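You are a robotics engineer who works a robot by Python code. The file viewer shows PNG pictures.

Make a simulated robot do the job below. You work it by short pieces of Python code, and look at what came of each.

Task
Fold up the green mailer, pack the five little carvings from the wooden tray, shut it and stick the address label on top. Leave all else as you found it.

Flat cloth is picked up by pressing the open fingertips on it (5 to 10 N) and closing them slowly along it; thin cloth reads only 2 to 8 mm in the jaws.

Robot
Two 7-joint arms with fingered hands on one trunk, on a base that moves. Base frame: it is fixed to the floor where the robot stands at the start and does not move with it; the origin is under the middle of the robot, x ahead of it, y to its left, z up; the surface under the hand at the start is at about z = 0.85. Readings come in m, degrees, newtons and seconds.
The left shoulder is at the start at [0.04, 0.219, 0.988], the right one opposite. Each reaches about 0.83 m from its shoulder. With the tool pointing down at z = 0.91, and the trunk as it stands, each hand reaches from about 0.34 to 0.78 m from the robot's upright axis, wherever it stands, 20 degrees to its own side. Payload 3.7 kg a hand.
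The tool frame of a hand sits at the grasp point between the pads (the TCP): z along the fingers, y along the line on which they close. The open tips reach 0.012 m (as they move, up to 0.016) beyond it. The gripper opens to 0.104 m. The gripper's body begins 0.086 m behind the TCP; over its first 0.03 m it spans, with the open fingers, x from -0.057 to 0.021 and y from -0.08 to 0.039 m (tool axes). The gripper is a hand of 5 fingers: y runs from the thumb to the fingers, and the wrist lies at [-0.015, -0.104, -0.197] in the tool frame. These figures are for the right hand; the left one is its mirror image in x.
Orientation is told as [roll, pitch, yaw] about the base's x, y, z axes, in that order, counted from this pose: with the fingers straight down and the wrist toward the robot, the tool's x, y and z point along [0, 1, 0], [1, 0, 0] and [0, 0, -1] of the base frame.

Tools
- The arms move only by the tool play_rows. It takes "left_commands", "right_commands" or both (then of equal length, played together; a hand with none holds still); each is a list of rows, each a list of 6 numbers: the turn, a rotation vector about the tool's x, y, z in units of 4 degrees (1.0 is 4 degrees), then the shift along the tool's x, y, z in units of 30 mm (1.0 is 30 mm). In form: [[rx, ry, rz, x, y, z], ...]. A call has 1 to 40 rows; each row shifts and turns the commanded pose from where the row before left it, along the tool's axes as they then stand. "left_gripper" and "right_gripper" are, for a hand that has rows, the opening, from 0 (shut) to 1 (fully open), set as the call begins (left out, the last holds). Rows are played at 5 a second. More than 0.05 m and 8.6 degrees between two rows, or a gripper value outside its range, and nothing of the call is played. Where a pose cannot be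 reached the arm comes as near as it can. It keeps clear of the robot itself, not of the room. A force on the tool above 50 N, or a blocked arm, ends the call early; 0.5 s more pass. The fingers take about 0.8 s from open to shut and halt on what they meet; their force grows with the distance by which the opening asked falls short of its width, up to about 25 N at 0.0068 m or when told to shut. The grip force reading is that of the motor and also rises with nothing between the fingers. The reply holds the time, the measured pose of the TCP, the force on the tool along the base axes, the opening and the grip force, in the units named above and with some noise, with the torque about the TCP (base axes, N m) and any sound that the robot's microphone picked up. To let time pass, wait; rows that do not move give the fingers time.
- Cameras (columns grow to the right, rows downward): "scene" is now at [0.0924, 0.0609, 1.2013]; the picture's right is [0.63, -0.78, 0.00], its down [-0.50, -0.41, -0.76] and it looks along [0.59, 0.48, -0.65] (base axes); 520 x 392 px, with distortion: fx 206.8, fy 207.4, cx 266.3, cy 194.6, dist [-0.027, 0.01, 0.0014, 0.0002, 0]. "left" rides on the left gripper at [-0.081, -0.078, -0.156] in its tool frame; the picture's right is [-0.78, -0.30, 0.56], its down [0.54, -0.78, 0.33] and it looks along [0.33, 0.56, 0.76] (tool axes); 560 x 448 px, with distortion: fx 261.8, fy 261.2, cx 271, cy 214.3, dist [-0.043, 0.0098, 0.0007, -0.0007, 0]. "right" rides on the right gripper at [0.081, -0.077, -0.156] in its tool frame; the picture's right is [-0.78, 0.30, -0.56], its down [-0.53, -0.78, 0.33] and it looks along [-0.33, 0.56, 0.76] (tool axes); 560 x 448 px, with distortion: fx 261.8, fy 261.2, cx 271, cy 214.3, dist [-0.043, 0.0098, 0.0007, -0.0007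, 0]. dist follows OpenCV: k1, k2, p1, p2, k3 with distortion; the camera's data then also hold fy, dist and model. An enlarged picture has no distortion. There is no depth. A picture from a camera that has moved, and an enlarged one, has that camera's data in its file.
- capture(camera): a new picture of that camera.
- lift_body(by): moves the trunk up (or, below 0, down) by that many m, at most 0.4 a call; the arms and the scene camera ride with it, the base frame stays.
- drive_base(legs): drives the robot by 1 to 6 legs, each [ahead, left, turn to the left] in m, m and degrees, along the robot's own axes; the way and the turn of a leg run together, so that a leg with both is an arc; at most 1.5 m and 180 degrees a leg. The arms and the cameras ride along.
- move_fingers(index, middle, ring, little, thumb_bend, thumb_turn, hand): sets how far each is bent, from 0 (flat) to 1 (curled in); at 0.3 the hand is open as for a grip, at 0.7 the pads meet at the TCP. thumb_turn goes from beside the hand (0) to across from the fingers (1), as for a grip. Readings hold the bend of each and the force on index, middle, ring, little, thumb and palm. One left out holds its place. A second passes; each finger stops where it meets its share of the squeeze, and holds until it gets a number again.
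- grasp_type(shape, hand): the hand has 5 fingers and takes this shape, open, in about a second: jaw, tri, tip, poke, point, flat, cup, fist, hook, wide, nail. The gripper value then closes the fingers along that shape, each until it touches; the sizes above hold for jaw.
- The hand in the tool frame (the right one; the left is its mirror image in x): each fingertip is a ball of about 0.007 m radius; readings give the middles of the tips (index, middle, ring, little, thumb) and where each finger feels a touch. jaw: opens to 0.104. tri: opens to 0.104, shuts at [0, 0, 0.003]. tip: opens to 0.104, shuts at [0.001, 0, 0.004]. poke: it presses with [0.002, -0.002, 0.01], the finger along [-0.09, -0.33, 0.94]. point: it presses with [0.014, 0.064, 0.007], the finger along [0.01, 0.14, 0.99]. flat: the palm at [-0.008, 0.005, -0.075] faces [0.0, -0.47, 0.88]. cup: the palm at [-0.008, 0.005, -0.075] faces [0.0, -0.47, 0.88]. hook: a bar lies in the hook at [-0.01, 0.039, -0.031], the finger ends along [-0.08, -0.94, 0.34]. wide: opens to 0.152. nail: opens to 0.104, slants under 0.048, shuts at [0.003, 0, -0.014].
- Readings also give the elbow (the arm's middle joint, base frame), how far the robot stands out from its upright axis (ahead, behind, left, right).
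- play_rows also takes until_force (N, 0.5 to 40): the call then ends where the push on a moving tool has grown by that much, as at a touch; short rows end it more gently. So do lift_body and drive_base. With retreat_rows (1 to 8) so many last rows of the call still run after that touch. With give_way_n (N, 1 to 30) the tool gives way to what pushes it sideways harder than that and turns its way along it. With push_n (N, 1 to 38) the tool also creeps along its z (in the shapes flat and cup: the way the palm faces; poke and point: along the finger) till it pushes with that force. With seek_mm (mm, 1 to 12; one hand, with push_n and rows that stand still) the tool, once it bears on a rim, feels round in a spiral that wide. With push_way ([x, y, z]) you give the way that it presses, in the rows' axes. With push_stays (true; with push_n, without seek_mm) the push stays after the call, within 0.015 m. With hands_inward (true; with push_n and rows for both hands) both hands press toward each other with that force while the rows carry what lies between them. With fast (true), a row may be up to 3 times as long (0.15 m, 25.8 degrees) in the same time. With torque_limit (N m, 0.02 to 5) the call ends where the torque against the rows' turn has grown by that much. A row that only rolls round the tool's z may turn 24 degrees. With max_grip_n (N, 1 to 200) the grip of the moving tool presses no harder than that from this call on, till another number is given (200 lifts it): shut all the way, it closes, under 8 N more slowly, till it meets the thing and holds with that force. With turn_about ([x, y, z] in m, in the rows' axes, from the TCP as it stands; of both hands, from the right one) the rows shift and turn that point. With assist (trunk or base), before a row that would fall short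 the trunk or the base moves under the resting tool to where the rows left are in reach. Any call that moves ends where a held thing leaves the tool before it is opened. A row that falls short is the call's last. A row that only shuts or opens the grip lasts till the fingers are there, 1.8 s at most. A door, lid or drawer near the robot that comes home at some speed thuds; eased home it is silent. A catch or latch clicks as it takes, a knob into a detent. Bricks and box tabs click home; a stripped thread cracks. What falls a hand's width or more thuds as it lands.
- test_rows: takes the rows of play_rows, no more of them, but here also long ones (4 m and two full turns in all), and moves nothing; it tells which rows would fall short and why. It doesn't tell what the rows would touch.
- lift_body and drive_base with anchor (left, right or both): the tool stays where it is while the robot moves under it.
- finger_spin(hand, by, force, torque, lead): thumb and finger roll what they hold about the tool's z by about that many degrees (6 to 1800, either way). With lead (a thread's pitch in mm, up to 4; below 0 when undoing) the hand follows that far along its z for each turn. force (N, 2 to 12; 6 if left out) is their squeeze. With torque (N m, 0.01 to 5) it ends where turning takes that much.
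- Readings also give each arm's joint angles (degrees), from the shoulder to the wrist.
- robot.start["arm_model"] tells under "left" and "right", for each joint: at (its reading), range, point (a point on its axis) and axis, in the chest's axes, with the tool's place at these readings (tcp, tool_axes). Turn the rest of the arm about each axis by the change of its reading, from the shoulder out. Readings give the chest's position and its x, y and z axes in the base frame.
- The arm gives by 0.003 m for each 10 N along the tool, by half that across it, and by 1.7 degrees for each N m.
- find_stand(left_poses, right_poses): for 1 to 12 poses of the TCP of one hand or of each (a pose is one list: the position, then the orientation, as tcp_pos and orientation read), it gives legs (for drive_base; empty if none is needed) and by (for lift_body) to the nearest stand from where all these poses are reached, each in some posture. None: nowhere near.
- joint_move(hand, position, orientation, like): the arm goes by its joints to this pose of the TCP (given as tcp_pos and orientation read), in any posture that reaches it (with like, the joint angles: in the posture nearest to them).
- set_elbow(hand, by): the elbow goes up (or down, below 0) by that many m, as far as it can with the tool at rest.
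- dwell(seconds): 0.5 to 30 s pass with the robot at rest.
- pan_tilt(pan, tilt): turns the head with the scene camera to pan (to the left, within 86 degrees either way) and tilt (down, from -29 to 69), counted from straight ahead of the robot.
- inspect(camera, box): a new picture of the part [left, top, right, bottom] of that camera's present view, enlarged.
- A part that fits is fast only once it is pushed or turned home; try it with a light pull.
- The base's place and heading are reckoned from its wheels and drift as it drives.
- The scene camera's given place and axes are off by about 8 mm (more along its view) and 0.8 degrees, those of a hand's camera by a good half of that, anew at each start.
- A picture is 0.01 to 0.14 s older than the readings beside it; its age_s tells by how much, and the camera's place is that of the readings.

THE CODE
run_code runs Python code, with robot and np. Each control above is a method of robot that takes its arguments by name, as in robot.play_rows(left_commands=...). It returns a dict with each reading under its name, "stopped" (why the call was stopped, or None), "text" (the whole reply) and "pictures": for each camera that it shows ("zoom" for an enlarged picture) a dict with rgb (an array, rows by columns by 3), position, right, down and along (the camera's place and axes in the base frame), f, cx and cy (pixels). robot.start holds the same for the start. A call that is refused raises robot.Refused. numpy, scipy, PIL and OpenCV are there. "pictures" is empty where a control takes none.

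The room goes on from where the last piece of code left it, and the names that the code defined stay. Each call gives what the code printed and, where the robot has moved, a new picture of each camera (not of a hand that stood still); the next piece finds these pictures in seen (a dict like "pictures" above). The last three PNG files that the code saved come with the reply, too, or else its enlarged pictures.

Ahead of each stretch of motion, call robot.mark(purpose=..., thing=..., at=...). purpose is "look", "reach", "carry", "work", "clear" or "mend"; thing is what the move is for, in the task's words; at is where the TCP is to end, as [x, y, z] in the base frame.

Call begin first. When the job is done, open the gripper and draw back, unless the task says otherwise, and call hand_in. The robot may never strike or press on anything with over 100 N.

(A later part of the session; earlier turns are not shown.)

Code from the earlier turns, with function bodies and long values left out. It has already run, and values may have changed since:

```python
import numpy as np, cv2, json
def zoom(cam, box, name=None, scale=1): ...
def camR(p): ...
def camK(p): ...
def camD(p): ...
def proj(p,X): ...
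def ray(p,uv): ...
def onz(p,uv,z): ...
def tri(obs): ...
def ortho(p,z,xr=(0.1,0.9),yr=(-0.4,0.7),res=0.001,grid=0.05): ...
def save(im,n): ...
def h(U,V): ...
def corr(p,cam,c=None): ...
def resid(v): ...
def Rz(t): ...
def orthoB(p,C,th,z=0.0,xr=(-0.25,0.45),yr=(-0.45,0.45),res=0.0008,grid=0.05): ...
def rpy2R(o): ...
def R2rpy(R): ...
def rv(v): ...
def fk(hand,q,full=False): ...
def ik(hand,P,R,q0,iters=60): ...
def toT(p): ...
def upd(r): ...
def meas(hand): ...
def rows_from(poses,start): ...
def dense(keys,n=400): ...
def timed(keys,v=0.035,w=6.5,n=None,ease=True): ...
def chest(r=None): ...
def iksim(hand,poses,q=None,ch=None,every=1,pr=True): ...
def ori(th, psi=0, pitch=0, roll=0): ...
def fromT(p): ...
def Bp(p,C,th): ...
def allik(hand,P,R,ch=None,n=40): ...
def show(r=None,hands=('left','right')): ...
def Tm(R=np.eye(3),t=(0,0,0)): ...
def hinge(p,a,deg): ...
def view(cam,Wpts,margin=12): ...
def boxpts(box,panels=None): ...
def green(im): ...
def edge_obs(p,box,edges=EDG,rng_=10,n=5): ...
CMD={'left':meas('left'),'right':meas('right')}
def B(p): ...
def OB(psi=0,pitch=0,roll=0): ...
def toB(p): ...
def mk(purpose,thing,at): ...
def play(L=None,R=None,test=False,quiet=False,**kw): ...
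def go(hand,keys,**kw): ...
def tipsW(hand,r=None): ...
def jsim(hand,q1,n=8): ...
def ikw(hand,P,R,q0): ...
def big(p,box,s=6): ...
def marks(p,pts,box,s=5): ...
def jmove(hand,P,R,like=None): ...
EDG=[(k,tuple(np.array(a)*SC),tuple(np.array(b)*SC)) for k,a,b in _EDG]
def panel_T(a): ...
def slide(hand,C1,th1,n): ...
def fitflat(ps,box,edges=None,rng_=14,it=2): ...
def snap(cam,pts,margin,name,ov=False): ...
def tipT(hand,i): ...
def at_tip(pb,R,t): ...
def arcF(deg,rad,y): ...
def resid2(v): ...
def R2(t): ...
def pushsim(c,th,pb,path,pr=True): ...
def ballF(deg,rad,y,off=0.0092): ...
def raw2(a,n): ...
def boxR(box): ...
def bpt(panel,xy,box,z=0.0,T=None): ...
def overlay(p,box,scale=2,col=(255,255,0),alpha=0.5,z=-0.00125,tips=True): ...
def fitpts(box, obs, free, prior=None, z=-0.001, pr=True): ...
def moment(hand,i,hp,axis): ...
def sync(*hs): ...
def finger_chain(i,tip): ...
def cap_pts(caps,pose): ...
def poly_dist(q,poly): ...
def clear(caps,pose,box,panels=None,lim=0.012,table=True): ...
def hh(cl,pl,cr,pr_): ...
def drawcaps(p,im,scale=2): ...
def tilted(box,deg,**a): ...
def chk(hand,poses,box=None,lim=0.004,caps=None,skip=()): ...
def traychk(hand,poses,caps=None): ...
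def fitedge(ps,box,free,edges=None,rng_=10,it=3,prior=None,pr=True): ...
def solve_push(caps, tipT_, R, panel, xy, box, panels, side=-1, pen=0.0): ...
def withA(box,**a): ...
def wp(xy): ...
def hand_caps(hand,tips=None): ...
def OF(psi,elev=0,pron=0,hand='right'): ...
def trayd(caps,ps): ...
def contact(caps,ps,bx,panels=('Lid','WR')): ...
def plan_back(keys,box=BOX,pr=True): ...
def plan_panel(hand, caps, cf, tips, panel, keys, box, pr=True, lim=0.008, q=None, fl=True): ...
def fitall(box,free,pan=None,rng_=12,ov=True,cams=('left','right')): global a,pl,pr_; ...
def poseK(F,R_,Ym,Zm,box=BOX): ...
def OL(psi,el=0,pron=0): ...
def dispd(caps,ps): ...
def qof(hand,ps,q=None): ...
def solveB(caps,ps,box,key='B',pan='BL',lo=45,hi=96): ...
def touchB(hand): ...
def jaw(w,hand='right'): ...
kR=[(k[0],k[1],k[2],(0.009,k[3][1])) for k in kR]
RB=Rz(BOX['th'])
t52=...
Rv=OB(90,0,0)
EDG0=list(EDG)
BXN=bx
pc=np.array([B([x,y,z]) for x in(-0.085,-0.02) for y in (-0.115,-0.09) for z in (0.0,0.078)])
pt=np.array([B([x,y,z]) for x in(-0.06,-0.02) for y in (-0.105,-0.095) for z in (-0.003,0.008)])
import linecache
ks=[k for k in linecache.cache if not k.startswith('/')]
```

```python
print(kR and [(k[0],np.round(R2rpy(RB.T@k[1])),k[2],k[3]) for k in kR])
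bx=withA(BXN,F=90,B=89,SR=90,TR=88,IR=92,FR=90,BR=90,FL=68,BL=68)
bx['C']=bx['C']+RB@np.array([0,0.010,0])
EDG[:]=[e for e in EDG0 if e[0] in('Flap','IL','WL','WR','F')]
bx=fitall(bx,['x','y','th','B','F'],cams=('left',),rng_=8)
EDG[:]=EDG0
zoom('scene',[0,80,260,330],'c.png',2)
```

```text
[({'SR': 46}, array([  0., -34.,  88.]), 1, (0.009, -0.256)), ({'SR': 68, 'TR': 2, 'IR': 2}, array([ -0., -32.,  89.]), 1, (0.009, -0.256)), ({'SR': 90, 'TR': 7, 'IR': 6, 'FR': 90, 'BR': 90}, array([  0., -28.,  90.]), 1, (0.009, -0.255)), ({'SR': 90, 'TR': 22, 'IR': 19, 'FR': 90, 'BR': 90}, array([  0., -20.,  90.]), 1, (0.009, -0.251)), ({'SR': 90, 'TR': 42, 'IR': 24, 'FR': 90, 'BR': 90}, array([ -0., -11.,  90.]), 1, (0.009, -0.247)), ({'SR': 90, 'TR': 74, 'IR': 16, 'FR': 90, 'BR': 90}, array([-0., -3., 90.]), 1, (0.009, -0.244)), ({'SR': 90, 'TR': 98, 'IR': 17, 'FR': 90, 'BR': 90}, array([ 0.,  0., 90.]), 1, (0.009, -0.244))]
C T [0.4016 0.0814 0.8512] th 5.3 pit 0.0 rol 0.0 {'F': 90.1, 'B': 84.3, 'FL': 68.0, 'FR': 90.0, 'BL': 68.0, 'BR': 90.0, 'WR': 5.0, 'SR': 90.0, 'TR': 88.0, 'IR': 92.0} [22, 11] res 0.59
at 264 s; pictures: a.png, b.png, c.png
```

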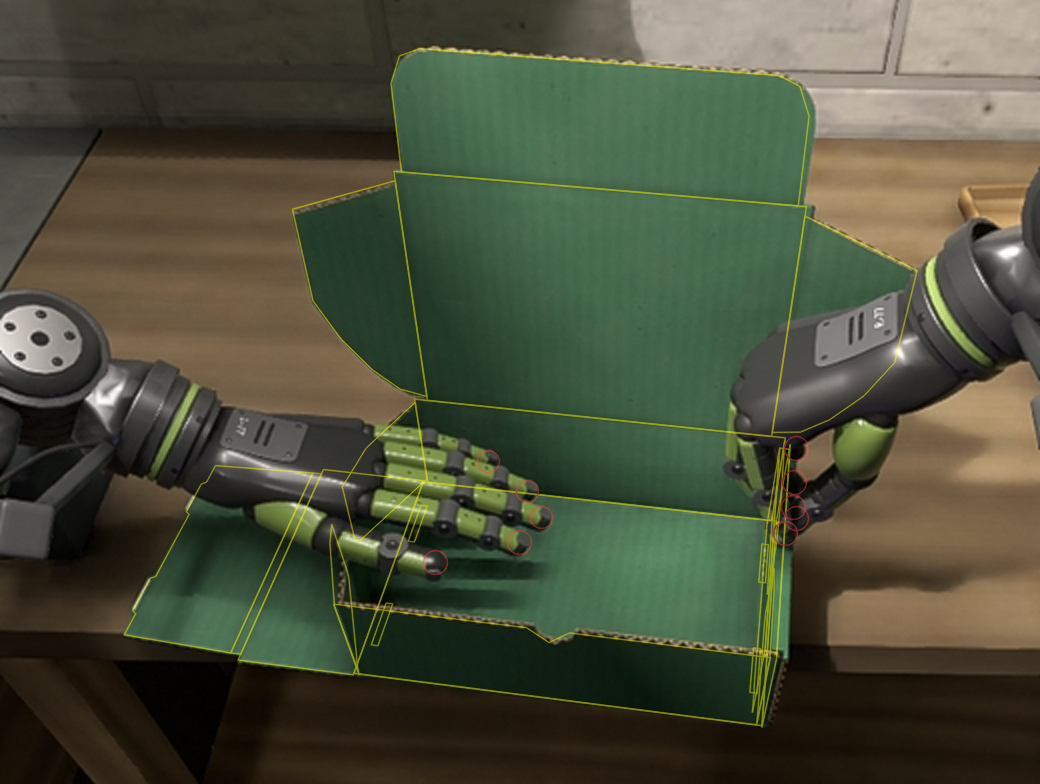

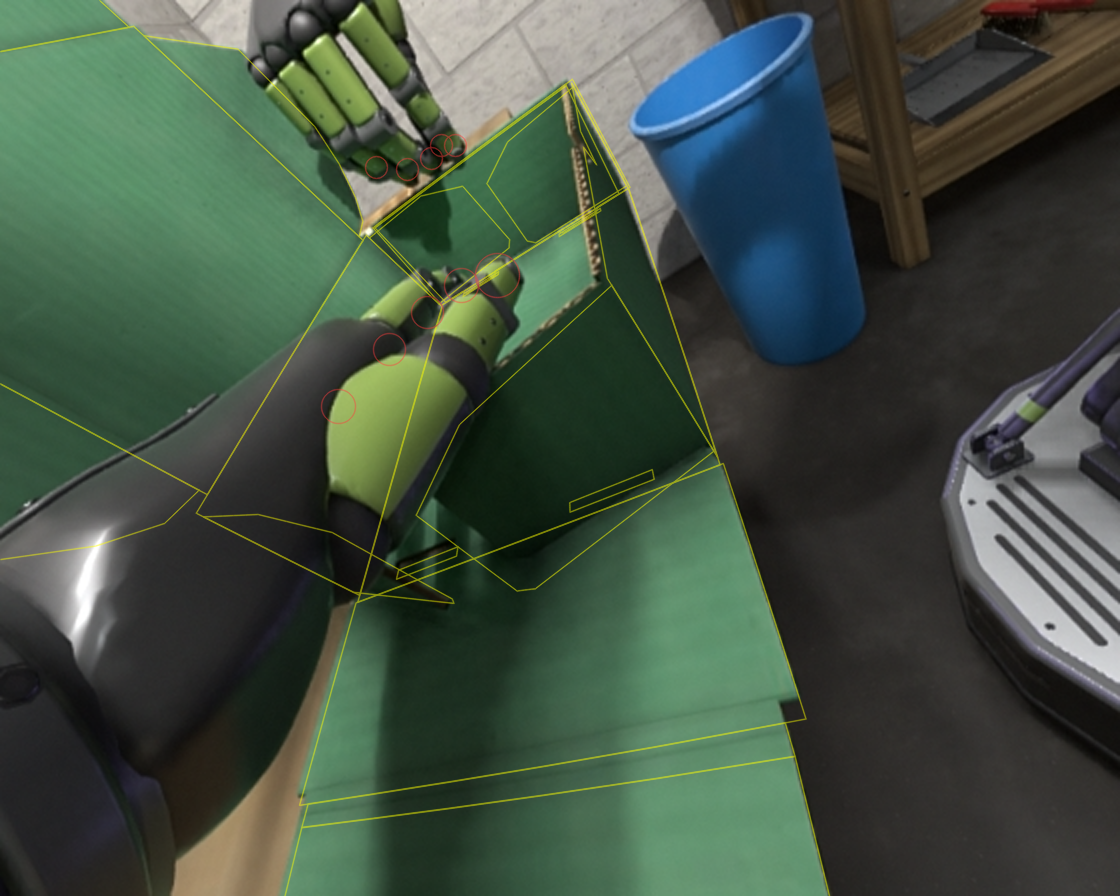

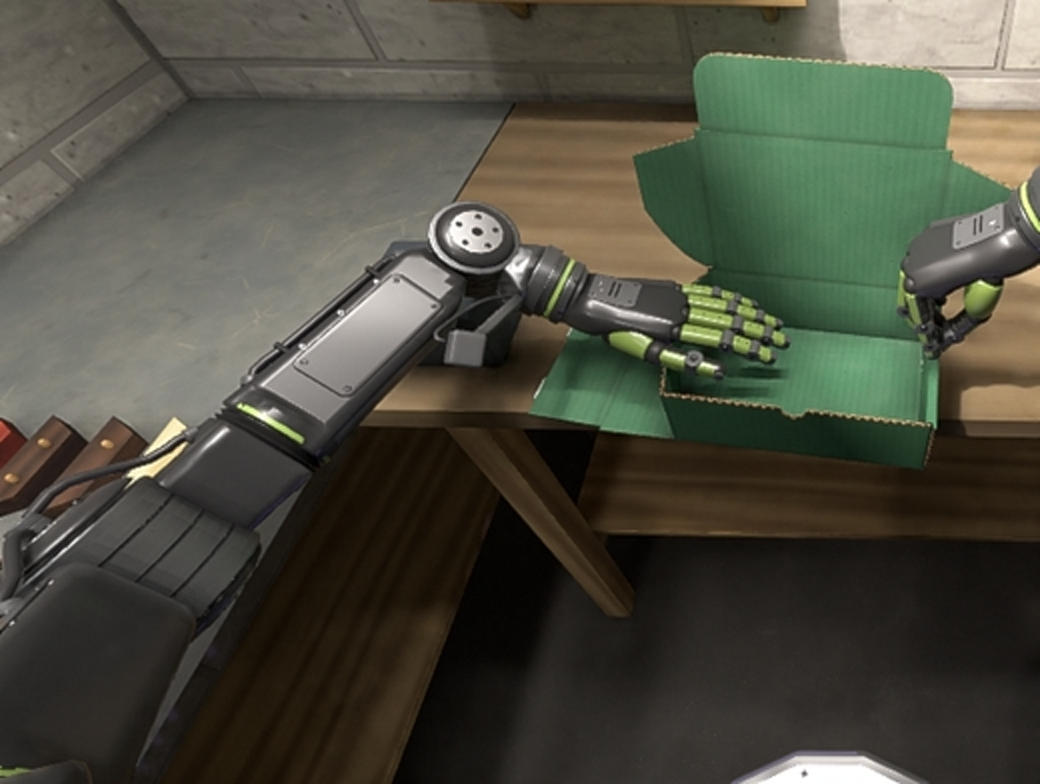

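```python
BOX=withA(bx,FL=77,BL=68,B=84.5,F=88);RB=Rz(BOX['th']);BOX['th']=np.radians(5.0);RB=Rz(BOX['th'])
print('right tips',np.round(toB(tipsW('right')),4));print('left tips',np.round(toB(tipsW('left')),4))
piv=B([0,-0.115,0]);dth=np.radians(9.5);shift=fromT([0.4,0.0,0])-fromT([0.4,0.02,0])
BN=dict(BOX,C=piv+Rz(dth)@(BOX['C']-piv)+shift,th=BOX['th']+dth);BN=withA(BN,FL=87,BL=84,F=87)
print(toT(BN['C']),np.degrees(BN['th']),[np.round(toT(bpt('IL',xy,BN)),3) for xy in((-0.07,0.261),(0.07,0.261))])
def OBn(bx,psi,pitch=0,roll=0): return ori(bx['th'],psi,pitch,roll)
tL52=t52*[-1,1,1];cL52=hand_caps('left',tL52);fL52=[c for c in cL52 if c[0].startswith(('index','middle','ring','little'))]
def keysL(bx): 
    O=lambda *a:OBn(bx,*a);E=dict(FL=90,BL=90)
    return [(dict(SL=0),O(-55,48),1,(-0.043,0.240)),
    (dict(SL=9,TL=4,IL=4),O(-57,47),1,(-0.042,0.241)),
    (dict(SL=24,TL=9,IL=8),O(-65,44),1,(-0.033,0.245)),
    (dict(SL=46,TL=8,IL=7),O(-78,38),1,(-0.014,0.250)),
    (dict(SL=68,TL=6,IL=5),O(-87,32),1,(0.002,0.253)),
    (dict(SL=89,TL=8,IL=7,**E),O(-90,28),1,(0.009,0.254)),
    (dict(SL=90,TL=22,IL=19,**E),O(-90,20),1,(0.009,0.251)),
    (dict(SL=90,TL=42,IL=24,**E),O(-90,11),1,(0.009,0.247)),
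    (dict(SL=90,TL=74,IL=16,**E),O(-90,3),1,(0.009,0.244)),
    (dict(SL=90,TL=98,IL=17,**E),O(-90,0),1,(0.009,0.244))]
PL=plan_panel('left',cL52,fL52,tL52,'IL',keysL(BN),BN,lim=0.02)
c,A=chest()
q=None
for p in PL:
    q,e=qof('left',p,q);el=A@fk('left',q,True)[2][3]+c
    print(dispd(cL52,p),'wrist',np.round(toT(p[0]+p[1]@np.array([0.015,-0.104,-0.197])),3),'elbow',np.round(toT(el),3))
print([ (j['range']) for j in robot.start['arm_model']['left']['joints']] if 'joints' in robot.start['arm_model']['left'] else robot.start['arm_model']['left'])
```

```text
right tips [[-0.0001 -0.118   0.077 ]
 [ 0.0176 -0.1211  0.079 ]
 [ 0.0339 -0.1206  0.082 ]
 [ 0.049  -0.1195  0.0937]
 [ 0.0085 -0.1229  0.0807]]
left tips [[-0.0105  0.0296  0.0539]
 [ 0.0136  0.0221  0.0495]
 [ 0.0333  0.0342  0.0489]
 [ 0.0521  0.0624  0.0505]
 [-0.0396  0.0693  0.0644]]
[0.3826 0.0625 0.8512] 14.500000000000002 [array([0.306, 0.322, 0.851]), array([0.446, 0.325, 0.851])]
{'SL': 0} tip [-0.098  0.208 -0.055] ('middle1', array([-0.058,  0.261])) [('table', 'little3', 6.8)] [ -14.   42.   -2.   87.  138.  -54. -108.] 0.000 tray 0.566
{'SL': 9, 'TL': 4, 'IL': 4} tip [-0.099  0.22  -0.021] ('middle1', array([-0.05 ,  0.266])) [('table', 'little3', 5.0)] [-14.  41.   6.  91. 131. -59. -98.] 0.000 tray 0.578
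{'SL': 24, 'TL': 9, 'IL': 8} tip [-0.089  0.214  0.042] ('index2', array([-0.054,  0.266])) [] [ -7.  46.   7.  96. 126. -65. -84.] 0.000 tray 0.571
{'SL': 46, 'TL': 8, 'IL': 7} tip [-0.065  0.188  0.094] ('middle2', array([-0.013,  0.268])) [] [ 14.  50.  -5.  93. 122. -76. -73.] 0.000 tray 0.542
{'SL': 68, 'TL': 6, 'IL': 5} tip [-0.042  0.146  0.125] ('middle3', array([0.002, 0.265])) [] [ 32.  47. -17.  90. 116. -83. -66.] 0.000 tray 0.499
{'SL': 89, 'TL': 8, 'IL': 7, 'FL': 90, 'BL': 90} tip [-0.026  0.091  0.135] ('middle3', array([0.009, 0.261])) [] [ 41.  42. -25.  92. 110. -81. -59.] 0.000 tray 0.445
{'SL': 90, 'TL': 22, 'IL': 19, 'FL': 90, 'BL': 90} tip [-0.021  0.063  0.123] ('index3', array([-0.008,  0.251])) [] [ 46.  40. -32.  95. 103. -80. -52.] 0.000 tray 0.413
{'SL': 90, 'TL': 42, 'IL': 24, 'FL': 90, 'BL': 90} tip [-0.019  0.047  0.102] ('index3', array([-0.008,  0.247])) [('TL', 'thumb3', 17.7), ('SL', 'thumb3', 17.9)] [ 51.  39. -40.  97.  96. -80. -46.] 0.000 tray 0.388
{'SL': 90, 'TL': 74, 'IL': 16, 'FL': 90, 'BL': 90} tip [-0.017  0.041  0.078] ('middle3', array([0.009, 0.244])) [('SL', 'thumb3', 4.5), ('TL', 'thumb3', 4.5), ('FL', 'thumb3', 16.4), ('BL', 'thumb3', 17.1)] [ 55.  37. -47.  97.  91. -81. -42.] 0.000 tray 0.372
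{'SL': 90, 'TL': 98, 'IL': 17, 'FL': 90, 'BL': 90} tip [-0.018  0.042  0.054] ('middle3', array([0.009, 0.244])) [('SL', 'thumb3', 4.2), ('TL', 'thumb3', 4.4), ('FL', 'thumb3', 7.7), ('BL', 'thumb3', 11.0)] [ 56.  37. -51.  96.  89. -79. -42.] 0.000 tray 0.367
(0.04, -0.04) wrist [0.193 0.498 0.829] elbow [-0.082  0.482  0.931]
(0.032, -0.04) wrist [0.201 0.514 0.867] elbow [-0.084  0.483  0.932]
(0.021, -0.014) wrist [0.241 0.521 0.942] elbow [-0.052  0.503  0.948]
(0.038, 0.061) wrist [0.313 0.503 1.018] elbow [0.023 0.514 0.971]
(0.06, 0.125) wrist [0.367 0.455 1.074] elbow [0.09  0.498 0.988]
(0.094, 0.174) wrist [0.387 0.391 1.099] elbow [0.127 0.476 0.993]
(0.119, 0.212) wrist [0.388 0.345 1.116] elbow [0.146 0.468 1.004]
(0.14, 0.244) wrist [0.389 0.304 1.125] elbow [0.164 0.46  1.018]
(0.153, 0.264) wrist [0.39  0.272 1.123] elbow [0.178 0.452 1.028]
(0.146, 0.259) wrist [0.39  0.263 1.106] elbow [0.179 0.452 1.029]
{'at': [9.85, 110.07, 26.57, 100.15, 107.16, -84.98, 18.47], 'range': [[-66.0, 170.0], [-23.0, 147.0], [-147.0, 147.0], [2.0, 144.0], [-164.0, 164.0], [-115.0, 115.0], [-172.0, 172.0]], 'point': [[0.0396, 0.1487, 0.0009], [0.0396, 0.2172, 0.001], [0.034, 0.3065, 0.0334], [0.0371, 0.5118, 0.1202], [0.1144, 0.5, 0.1755], [0.2751, 0.4368, 0.2747], [0.3082, 0.4369, 0.2308]], 'axis': [[0.0, -1.0, -0.002], [0.9852, -0.0003, 0.1714], [0.0588, -0.9386, -0.3399], [0.5846, 0.3084, -0.7504], [-0.8069, 0.3176, -0.4981], [-0.2535, -0.9478, -0.1937], [-0.6021, -0.0021, 0.7984]], 'slides': [False, False, False, False, False, False, False], 'tcp': [0.3796, 0.4223, 0.0775], 'tool_axes': [[0.0005, 1.0, 0.003], [1.0, -0.0005, 0.0004], [0.0004, 0.003, -1.0]]}
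at 264 s; pictures: none, as the robot has not moved
```

```python
ps_=corr(robot.capture(camera='scene')['pictures']['scene'],'scene')
for z in (0.85,0.9):
    print(z,[np.round(toT(onz(ps_,uv,z)),3).tolist() for uv in ((128,106),(115,129),(48,241),(31,271),(46,186),(30,185))])
PIP=[c for c in cL52 if c[0]=='middle1'][0][2];print(PIP)
tLx=np.vstack([tL52,PIP])
def keysL(bx): 
    O=lambda *a:OBn(bx,*a);E=dict(FL=90,BL=90)
    return [(dict(SL=0),O(-28,50),5,(-0.059,0.243)),
    (dict(SL=9,TL=4,IL=4),O(-30,50),5,(-0.057,0.243)),
    (dict(SL=22,TL=9,IL=8),O(-42,47),5,(-0.050,0.250)),
    (dict(SL=36,TL=10,IL=9),O(-58,43),1,(-0.028,0.243)),
    (dict(SL=52,TL=8,IL=7),O(-74,38),1,(-0.012,0.248)),
    (dict(SL=70,TL=6,IL=5),O(-86,32),1,(0.002,0.252)),
    (dict(SL=89,TL=8,IL=7,**E),O(-90,28),1,(0.009,0.254)),
    (dict(SL=90,TL=22,IL=19,**E),O(-90,20),1,(0.009,0.251)),
    (dict(SL=90,TL=42,IL=24,**E),O(-90,11),1,(0.009,0.247)),
    (dict(SL=90,TL=74,IL=16,**E),O(-90,3),1,(0.009,0.244)),
    (dict(SL=90,TL=98,IL=17,**E),O(-90,0),1,(0.009,0.244))]
_B=BOX;BOX=BN;RB=Rz(BOX['th'])
PL=plan_panel('left',cL52,fL52,tLx,'IL',keysL(BN),BN,lim=0.02)
q=None
for p in PL:
    q,e=qof('left',p,q);el=A@fk('left',q,True)[2][3]+c
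    print(np.round(toB(p[0]),3),dispd(cL52,p),'wrist',np.round(toT(p[0]+p[1]@np.array([0.015,-0.104,-0.197])),3),'elbow',np.round(toT(el),3))
BOX=_B;RB=Rz(BOX['th'])
```

```text
0.85 [[[0.992, 0.741, 0.85]], [[0.795, 0.712, 0.85]], [[0.268, 0.647, 0.85]], [[0.187, 0.634, 0.85]], [[0.466, 0.789, 0.85]], [[0.47, 0.846, 0.85]]]
0.9 [[[0.897, 0.674, 0.9]], [[0.72, 0.647, 0.9]], [[0.244, 0.589, 0.9]], [[0.171, 0.577, 0.9]], [[0.423, 0.717, 0.9]], [[0.426, 0.769, 0.9]]]
[ 0.0111  0.0545 -0.0365]
{'SL': 0} tip [-0.059  0.243 -0.012] ('middle1', array([-0.059,  0.243])) [] [ -28.   22.    8.  105.  128.  -29. -109.] 0.000 tray 0.554
{'SL': 9, 'TL': 4, 'IL': 4} tip [-0.057  0.243  0.015] ('middle1', array([-0.057,  0.243])) [('table', 'little3', 19.4)] [-28.  22.  11. 109. 120. -31. -97.] 0.000 tray 0.553
{'SL': 22, 'TL': 9, 'IL': 8} tip [-0.05   0.239  0.054] ('index1', array([-0.066,  0.239])) [('table', 'ring3', 19.2)] [-24.  32.  12. 111. 115. -40. -83.] 0.000 tray 0.550
{'SL': 36, 'TL': 10, 'IL': 9} tip [-0.028  0.228  0.069] ('index2', array([-0.047,  0.263])) [] [-12.  44.  12. 107. 117. -56. -72.] 0.000 tray 0.553
{'SL': 52, 'TL': 8, 'IL': 7} tip [-0.012  0.203  0.101] ('index2', array([-0.03 ,  0.267])) [] [ 11.  48.  -1.  98. 118. -71. -68.] 0.000 tray 0.532
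{'SL': 70, 'TL': 6, 'IL': 5} tip [0.002 0.165 0.126] ('middle3', array([0.002, 0.264])) [] [ 31.  46. -15.  92. 115. -82. -64.] 0.000 tray 0.495
{'SL': 89, 'TL': 8, 'IL': 7, 'FL': 90, 'BL': 90} tip [0.009 0.112 0.135] ('middle3', array([0.009, 0.261])) [] [ 40.  41. -23.  92. 110. -82. -58.] 0.000 tray 0.445
{'SL': 90, 'TL': 22, 'IL': 19, 'FL': 90, 'BL': 90} tip [0.009 0.084 0.123] ('index3', array([-0.008,  0.251])) [] [ 45.  40. -31.  95. 103. -80. -52.] 0.000 tray 0.413
{'SL': 90, 'TL': 42, 'IL': 24, 'FL': 90, 'BL': 90} tip [0.009 0.068 0.102] ('index3', array([-0.008,  0.247])) [('TL', 'thumb3', 17.7), ('SL', 'thumb3', 17.9)] [ 51.  38. -39.  97.  96. -81. -46.] 0.000 tray 0.388
{'SL': 90, 'TL': 74, 'IL': 16, 'FL': 90, 'BL': 90} tip [0.009 0.061 0.078] ('middle3', array([0.009, 0.244])) [('SL', 'thumb3', 4.5), ('TL', 'thumb3', 4.5), ('FL', 'thumb3', 16.4), ('BL', 'thumb3', 17.1)] [ 55.  37. -47.  97.  91. -81. -42.] 0.000 tray 0.372
{'SL': 90, 'TL': 98, 'IL': 17, 'FL': 90, 'BL': 90} tip [0.009 0.062 0.054] ('middle3', array([0.009, 0.244])) [('SL', 'thumb3', 4.2), ('TL', 'thumb3', 4.4), ('FL', 'thumb3', 7.7), ('BL', 'thumb3', 11.0)] [ 55.  37. -51.  96.  88. -80. -42.] 0.000 tray 0.367
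[-0.07   0.237 -0.077] (0.055, 0.042) wrist [0.118 0.408 0.821] elbow [-0.165  0.392  0.898]
[-0.069  0.237 -0.05 ] (0.053, 0.035) wrist [0.124 0.415 0.848] elbow [-0.165  0.395  0.899]
[-0.065  0.238 -0.011] (0.051, 0.0) wrist [0.158 0.45  0.899] elbow [-0.135  0.445  0.916]
[-0.052  0.246  0.049] (0.035, 0.022) wrist [0.221 0.491 0.974] elbow [-0.071  0.495  0.941]
[-0.031  0.228  0.084] (0.048, 0.072) wrist [0.3   0.488 1.026] elbow [0.014 0.508 0.962]
[-0.011  0.195  0.111] (0.064, 0.128) wrist [0.363 0.45  1.075] elbow [0.088 0.495 0.982]
[-0.002  0.144  0.123] (0.094, 0.174) wrist [0.387 0.391 1.099] elbow [0.127 0.473 0.99 ]
[-0.002  0.117  0.115] (0.119, 0.212) wrist [0.388 0.345 1.116] elbow [0.146 0.466 1.002]
[-0.002  0.102  0.1  ] (0.14, 0.244) wrist [0.389 0.304 1.125] elbow [0.164 0.459 1.016]
[-0.002  0.095  0.081] (0.153, 0.264) wrist [0.39  0.272 1.123] elbow [0.178 0.451 1.027]
[-0.002  0.096  0.058] (0.146, 0.259) wrist [0.39  0.263 1.106] elbow [0.179 0.451 1.027]
at 264 s; pictures: none, as the robot has not moved
```

```python
p0s=corr(robot.start['pictures']['scene'],'scene')
save(cv2.resize(p0s['rgb'],None,fx=2,fy=2,interpolation=cv2.INTER_CUBIC),'a.png')
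save(cv2.resize(ps_['rgb'],None,fx=2,fy=2,interpolation=cv2.INTER_CUBIC),'b.png')
```

```text
at 264 s; pictures: a.png, b.png
```

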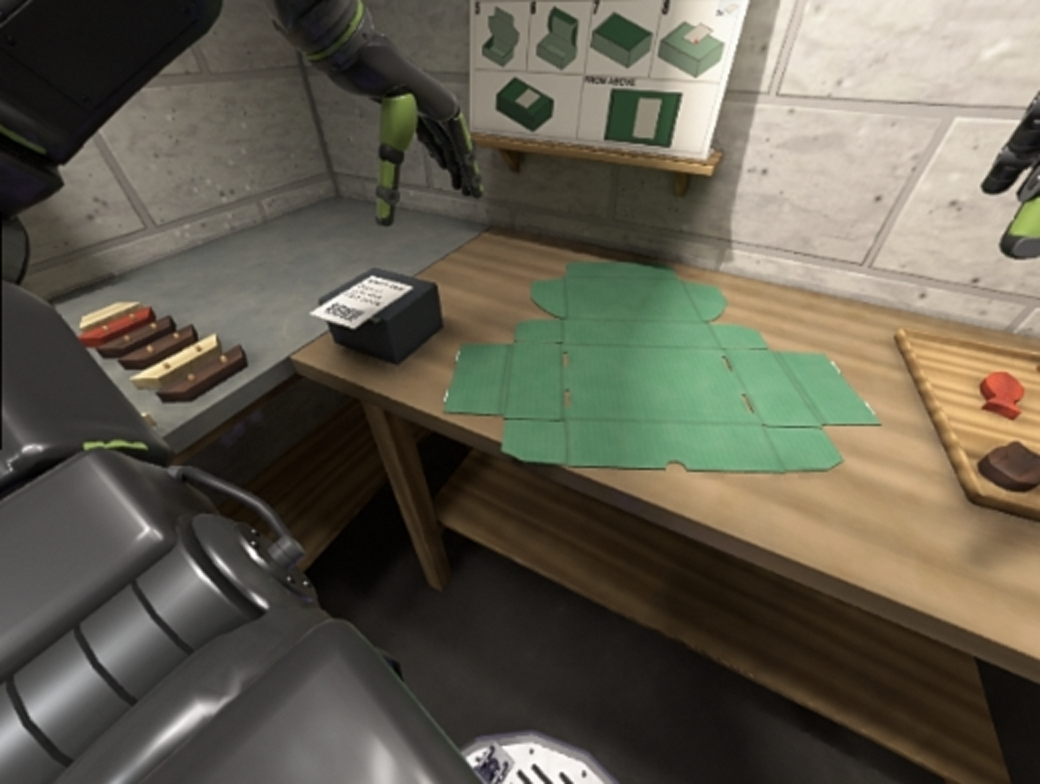

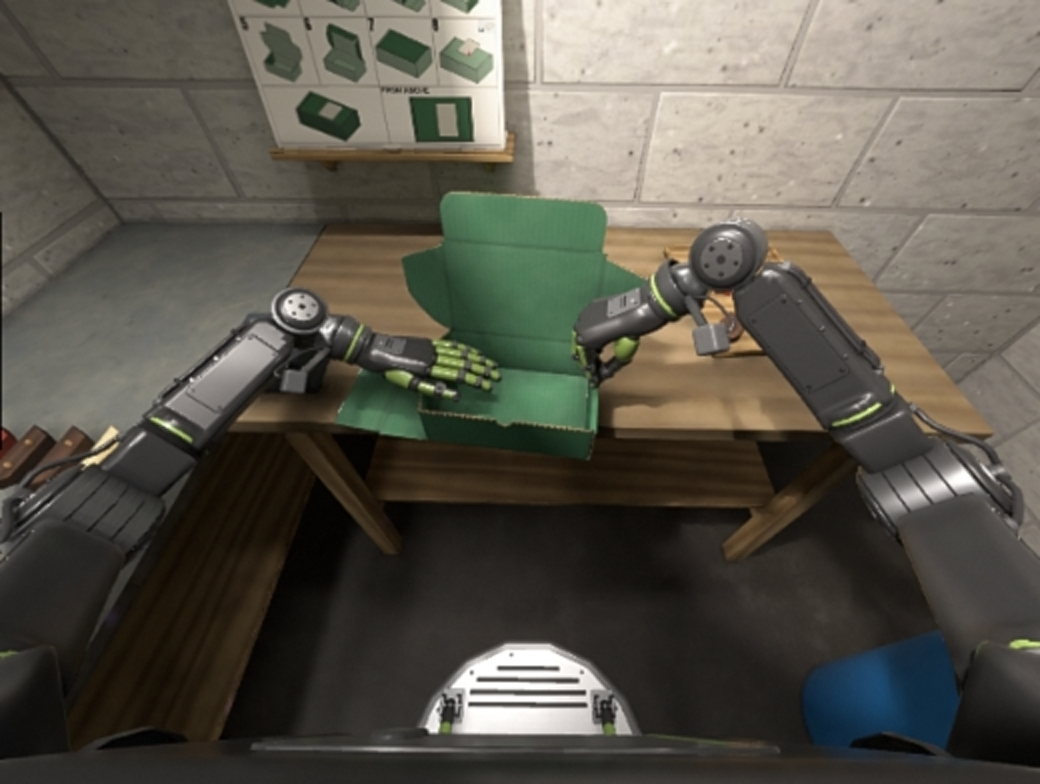

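```python
for z in (0.80,0.83,0.85):
    print(z,'start',[np.round(toT(onz(p0s,np.array(uv)/2,z)),3).ravel()[:2].tolist() for uv in ((293,358),(488,231),(280,365),(165,437),(240,355),(335,196))])
    print(z,'now  ',[np.round(toT(onz(ps_,np.array(uv)/2,z)),3).ravel()[:2].tolist() for uv in ((325,226),(150,525),(112,587),(120,222))])
```

```text
0.8 start [[0.407, 0.612], [1.013, 0.612], [0.385, 0.616], [0.213, 0.622], [0.374, 0.697], [1.051, 1.194]]
0.8 now   [[1.014, 0.594], [0.228, 0.585], [0.148, 0.586], [1.034, 1.15]]
0.83 start [[0.385, 0.569], [0.945, 0.569], [0.364, 0.572], [0.205, 0.579], [0.354, 0.648], [0.98, 1.107]]
0.83 now   [[0.961, 0.565], [0.217, 0.556], [0.141, 0.557], [0.98, 1.091]]
0.85 start [[0.37, 0.541], [0.9, 0.54], [0.351, 0.544], [0.2, 0.549], [0.341, 0.615], [0.933, 1.05]]
0.85 now   [[0.926, 0.546], [0.209, 0.537], [0.137, 0.538], [0.944, 1.052]]
at 264 s; pictures: none, as the robot has not moved
```

```python
def BB(bx,p): return bx['C']+Rz(bx['th'])@np.array(p,float)
sync('left','right')
print(np.round(toB(CMD['right'][0]),4),np.round(toB(CMD['left'][0]),4))
Rr=OB(90,0,0)
Pl0=CMD['left'];cLn=hand_caps('left')
Lsh=(BB(BN,[-0.004,0.21,0.072]),OBn(BN,-88,22,0))
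Lall=timed([Pl0,(Pl0[0]+np.array([0,0,0.028]),Pl0[1]),(Pl0[0]+RB@np.array([-0.01,0.03,0.058]),Pl0[1]),Lsh],n=9)
chk('left',Lall[1:],BOX,lim=0.006,caps=cLn);chk('left',Lall[-1:],BN,lim=0.02,caps=cLn);print([dispd(cLn,p)[0] for p in Lall])
cW=hand_caps('left',jaw(0.152,'left'));chk('left',[Lsh],BN,lim=0.02,caps=cW)
R1=go('right',[(B([0.006,-0.1195,0.087]),Rr)],n=3,ease=False)
R2=timed([R1[-1],(B([0.006,-0.1195,0.083]),Rr),(B([0.004,-0.1195,0.046]),Rr)],n=6)
Pp=R2[-1];Pq=(BB(BN,[0.004,-0.1195,0.046]),OBn(BN,90))
R3=timed([Pp,Pq],n=7)
cS=hand_caps('right',jaw(0.0));c30=hand_caps('right',jaw(0.03))
HOLD=(BB(BN,[0.014,-0.03,0.0115]),OBn(BN,82,20,0))
R4=timed([Pq,(BB(BN,[0.004,-0.1185,0.09]),OBn(BN,90)),(BB(BN,[0.008,-0.07,0.1]),OBn(BN,86,8)),(BB(BN,[0.013,-0.033,0.06]),OBn(BN,82,17)),(HOLD[0]+[0,0,0.006],HOLD[1])],v=0.03)
chk('right',R4,BN,lim=0.008,caps=c30);print(clear(cS,HOLD,BN,lim=0.025),[hh(cL52,p,cS,HOLD)[2] for p in PL])
iksim('right',R1+R2+R3+R4,every=4)
t=play(L=Lall,R=R1+R2+R3+R4,test=True)
```

```text
[ 0.0044 -0.1229  0.0736] [-0.0166  0.1127 -0.0039]
left near: clear
left near: clear
[0.02, 0.033, 0.043, 0.044, 0.045, 0.046, 0.048, 0.05, 0.05]
left near: clear
right near: {0: [('IR', 'index3', 5.9), ('TR', 'little3', 6.8)], 7: [('base', 'thumb3', -4.6), ('table', 'thumb3', -2.1)]}
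[('base', 'thumb3', -3.7), ('table', 'thumb3', -1.2), ('B', 'little2', 12.3), ('TR', 'thenar', 12.6), ('IR', 'thenar', 12.6), ('Lid', 'little1', 13.3), ('SR', 'thenar', 18.0), ('BR', 'thenar', 21.3), ('FR', 'thenar', 23.2)] [234.6, 228.8, 220.0, 218.6, 199.4, 170.0, 128.1, 98.6, 73.3, 51.0, 38.9]
0 [ 54.  34. -45.  97.  82. -82. -32.] err 0.000 elbow [ 0.26 -0.28  1.02]
4 [ 59.  36. -53.  97.  86. -77. -32.] err 0.000 elbow [ 0.26 -0.29  1.04]
8 [ 58.  38. -58.  96.  86. -72. -34.] err 0.000 elbow [ 0.26 -0.3   1.04]
12 [ 60.  38. -59.  93.  91. -74. -42.] err 0.000 elbow [ 0.26 -0.3   1.04]
16 [ 62.  39. -59.  92.  95. -77. -47.] err 0.000 elbow [ 0.26 -0.3   1.05]
20 [ 58.  34. -55.  94.  94. -65. -39.] err 0.000 elbow [ 0.26 -0.28  1.03]
23 [ 46.  31. -52.  90.  94. -58. -50.] err 0.000 elbow [ 0.24 -0.27  0.98]
TEST 24 rows: every row is in reach
left fingertips at the last pose, as now bent (base frame): [[0.313, 0.27, 0.983], [0.338, 0.266, 0.982], [0.357, 0.28, 0.982], [0.371, 0.311, 0.985], [0.278, 0.305, 0.989]]
right fingertips at the last pose, as now bent (base frame): [[0.372, 0.124, 0.865], [0.39, 0.124, 0.865], [0.406, 0.124, 0.868], [0.422, 0.124, 0.88], [0.381, 0.12, 0.866]]
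at 264 s; pictures: scene
```

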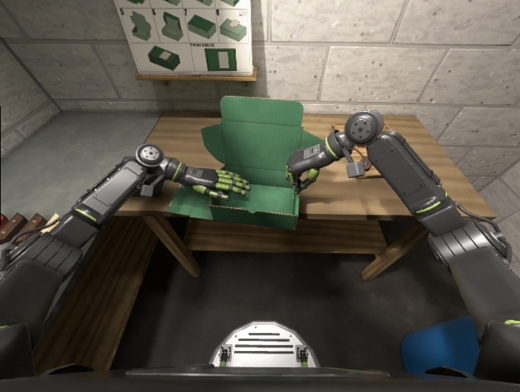

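```python
mk('reach','green mailer: locked right wall',Pp[0])
r=play(L=Lall[:3],R=R1,quiet=True)
print(r['stopped'],r['right_force'],r['left_force'])
sync('right')
R2=timed([CMD['right'],(B([0.005,-0.1195,0.085]),Rr),Pp],n=6)
r=play(L=Lall[3:],R=R2,right_gripper=0.032/0.152)
print(touchB('right'))
EDG[:]=[e for e in EDG0 if e[0] in('Flap','IL','WL','WR','F')]
b3=fitall(BOX,['x','y','th','B','F'],cams=('left',),rng_=8)
EDG[:]=EDG0
snap('left',np.array([B([x,y,z]) for x in(-0.07,0.07) for y in (-0.12,-0.10) for z in (-0.003,0.02)]),8,'c.png')
```

```text
None [-0.2, -0.8, 0.1] [0.5, 0.5, 0.5]
  left off target 0.0011 m 0.2 deg
  right off target 0.0025 m 0.5 deg
t 266.9 stopped: None
  left tcp [0.3027, 0.3496, 0.9241] ori [-0.2, -22.1, -73.3] F [-0.4, 0.0, -0.5] w 0.096 fing [0.0, 0.0, 0.0, 0.1, 0.1, 0.0] q [41.4, 53.9, -36.3, 88.4, 117.8, -75.8, -69.8]
  right tcp [0.3851, 0.0516, 0.8986] ori [0.2, 0.5, 95.0] F [-0.4, -0.8, 0.6] w 0.0304 fing [0.0, 0.0, 0.0, 0.0, 0.1, 0.0] q [49.7, 31.7, -43.6, 96.5, 78.2, -82.4, -35.0]
  >> left joints allow a turn about the tool's z of: [120.0, -210.0]
  >> right joints allow a turn about the tool's z of: [100.0, -150.0]
[]
C T [0.4031 0.0777 0.8512] th 5.8 pit 0.0 rol 0.0 {'F': 88.0, 'B': 85.4, 'FL': 77.0, 'FR': 90.0, 'BL': 68.0, 'BR': 90.0, 'WR': 5.0, 'SR': 90.0, 'TR': 88.0, 'IR': 92.0} [27, 35] res 0.45
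at 267 s; pictures: scene, right, left, a.png, b.png, c.png
```

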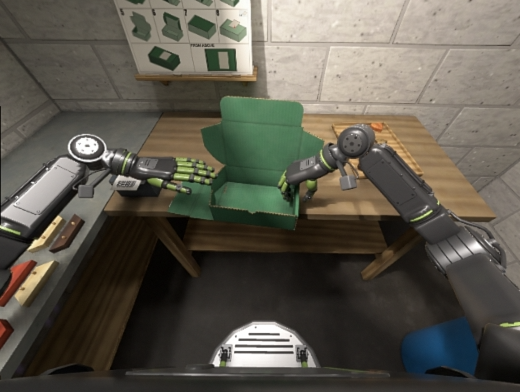

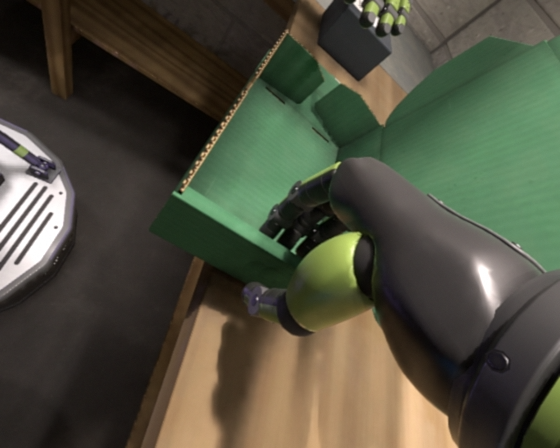

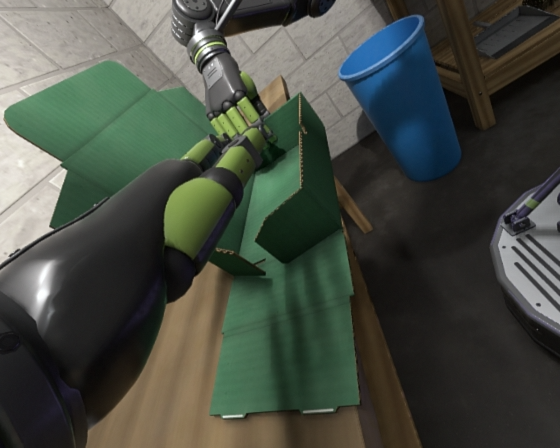

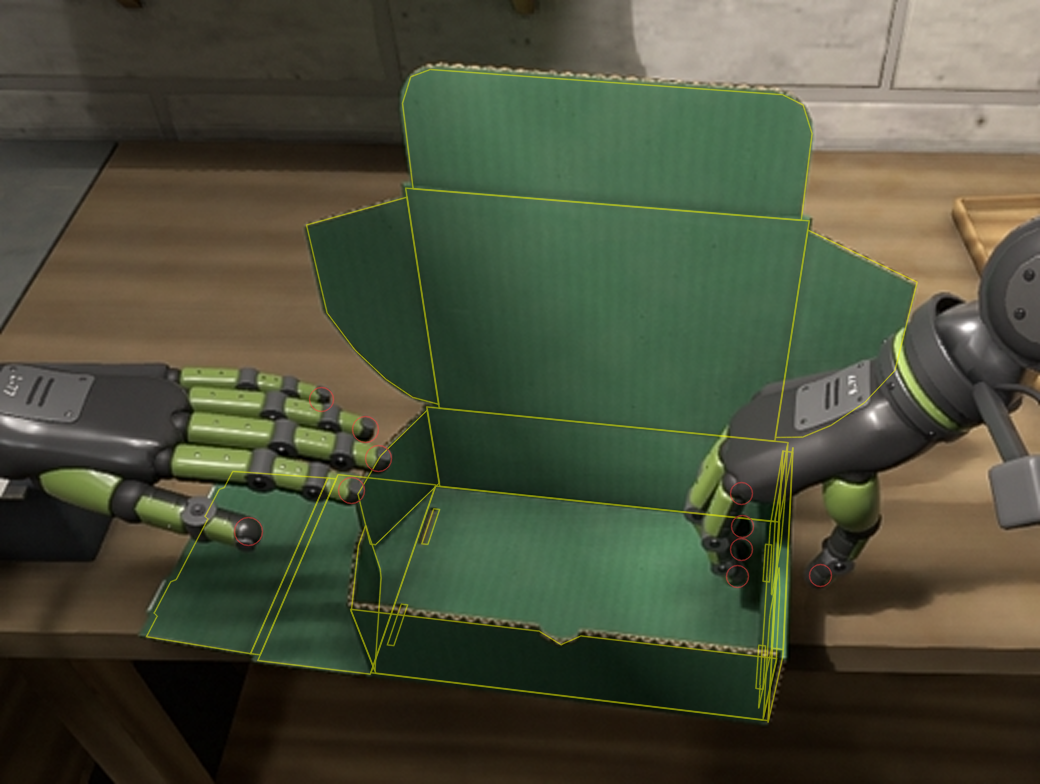

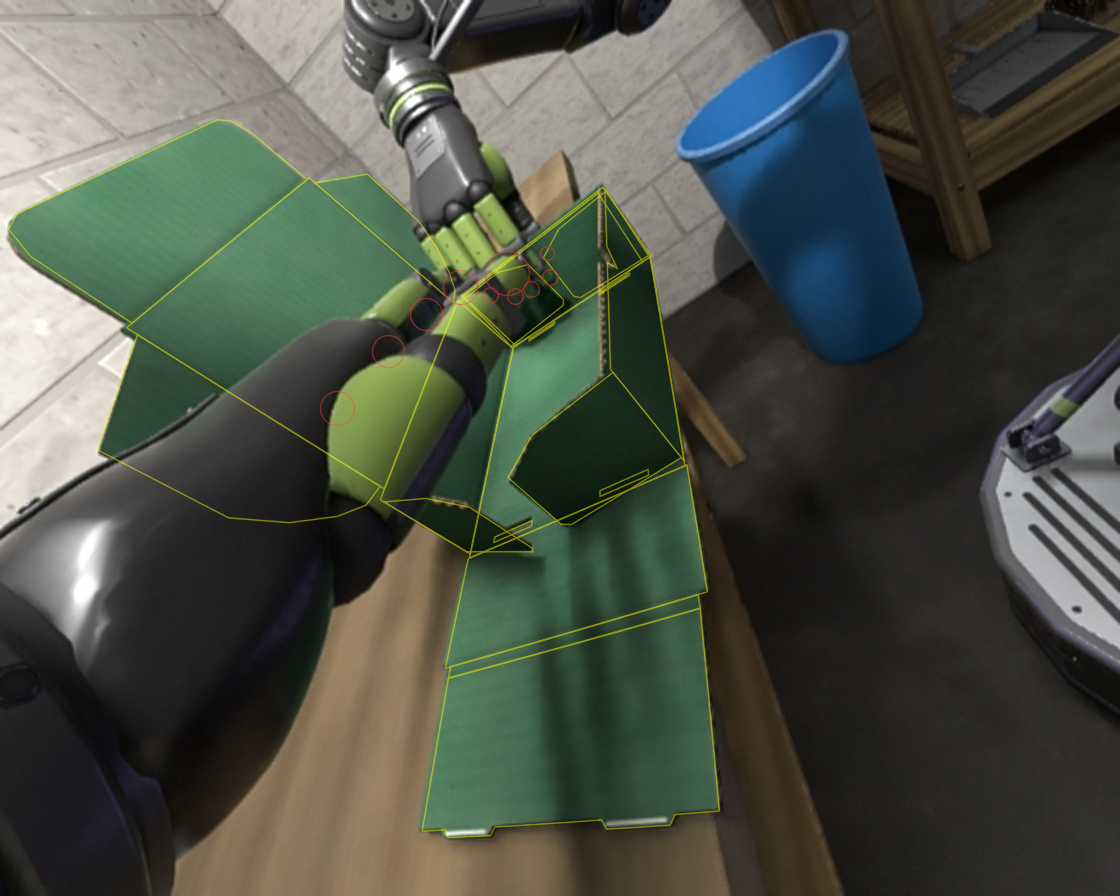

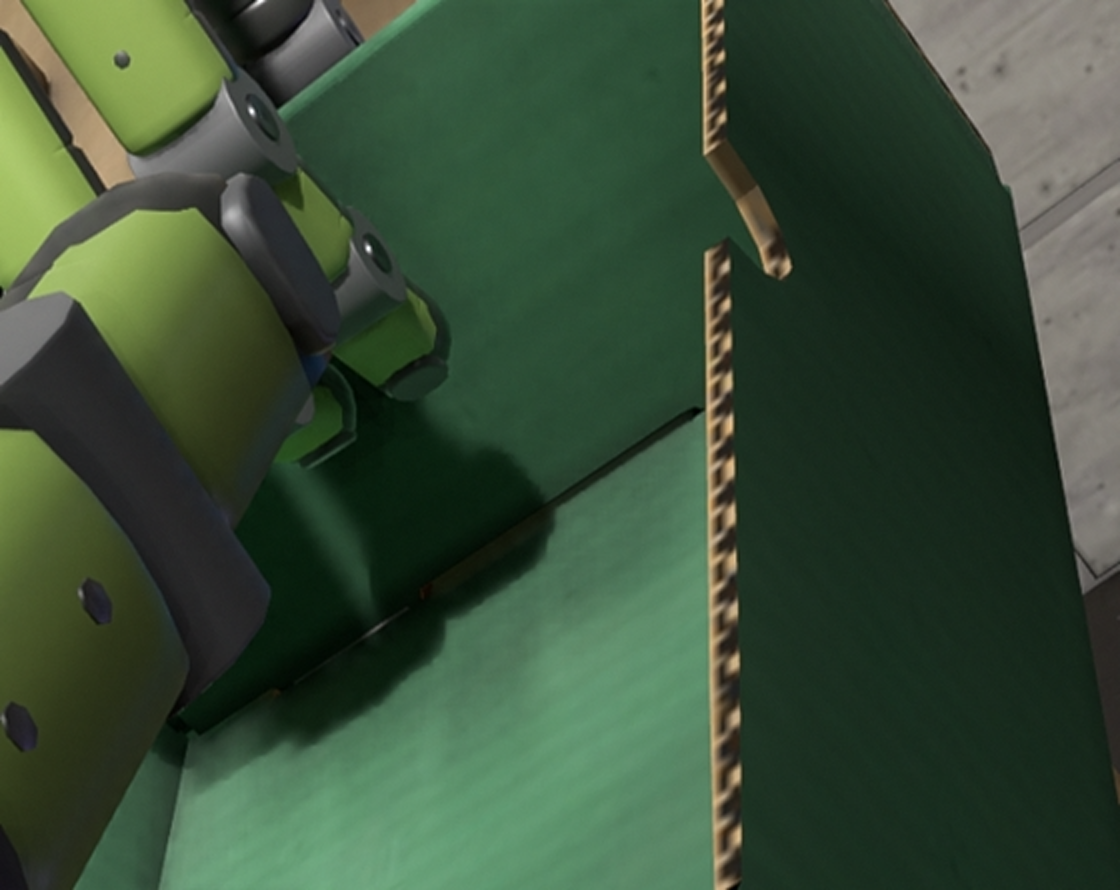

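```python
BOX=dict(b3);RB=Rz(BOX['th'])
mk('carry','green mailer: turn it so the left flap overhangs',Pq[0])
r=play(R=[CMD['right']]*2,right_gripper=0.0,max_grip_n=16)
print(touchB('right'))
sync('right')
Pc=CMD['right'];dth=np.radians(9.0)
R3=timed([Pc,(Pc[0]+shift,Rz(dth)@Pc[1])],n=7)
r=play(R=R3)
piv=Pc[0].copy();piv[2]=BOX['C'][2]
bg=dict(BOX,C=piv+Rz(dth)@(BOX['C']-piv)+shift,th=BOX['th']+dth)
EDG[:]=[e for e in EDG0 if e[0] in('Flap','IL','WL','WR','F')]
b3=fitall(bg,['x','y','th','B','F'],cams=('left',),rng_=16)
EDG[:]=EDG0
```

```text
right off target 0.0025 m 0.5 deg
t 268.7 stopped: None
  right tcp [0.3851, 0.0514, 0.8985] ori [0.2, 0.4, 95.1] F [-0.6, 0.7, 0.6] w 0.002 fing [9.1, 3.7, 2.0, 0.1, 14.6, 0.0] q [49.6, 31.8, -43.6, 96.5, 78.3, -82.4, -35.1]
  >> right joints allow a turn about the tool's z of: [100.0, -150.0]
[[-0.0076, -0.1115, 0.043], [0.0088, -0.1139, 0.0429], [0.0249, -0.1166, 0.0464], None, [-0.0011, -0.1222, 0.0445]]
  right off target 0.0014 m 0.8 deg
t 270.5 stopped: None
  right tcp [0.3917, 0.032, 0.8981] ori [-0.3, -0.2, 103.9] F [0.2, 1.6, 3.0] w 0.0026 fing [11.9, 3.8, 1.5, 0.0, 15.6, 0.0] q [50.6, 32.8, -42.8, 92.1, 84.3, -85.7, -47.6]
  >> right joints allow a turn about the tool's z of: [190.0, -140.0]
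C T [0.4095 0.0561 0.8512] th 3.1 pit 0.0 rol 0.0 {'F': 88.0, 'B': 85.1, 'FL': 77.0, 'FR': 90.0, 'BL': 68.0, 'BR': 90.0, 'WR': 5.0, 'SR': 90.0, 'TR': 88.0, 'IR': 92.0} [27, 35] res 0.39
at 271 s; pictures: scene, right, a.png, b.png, c.png
```

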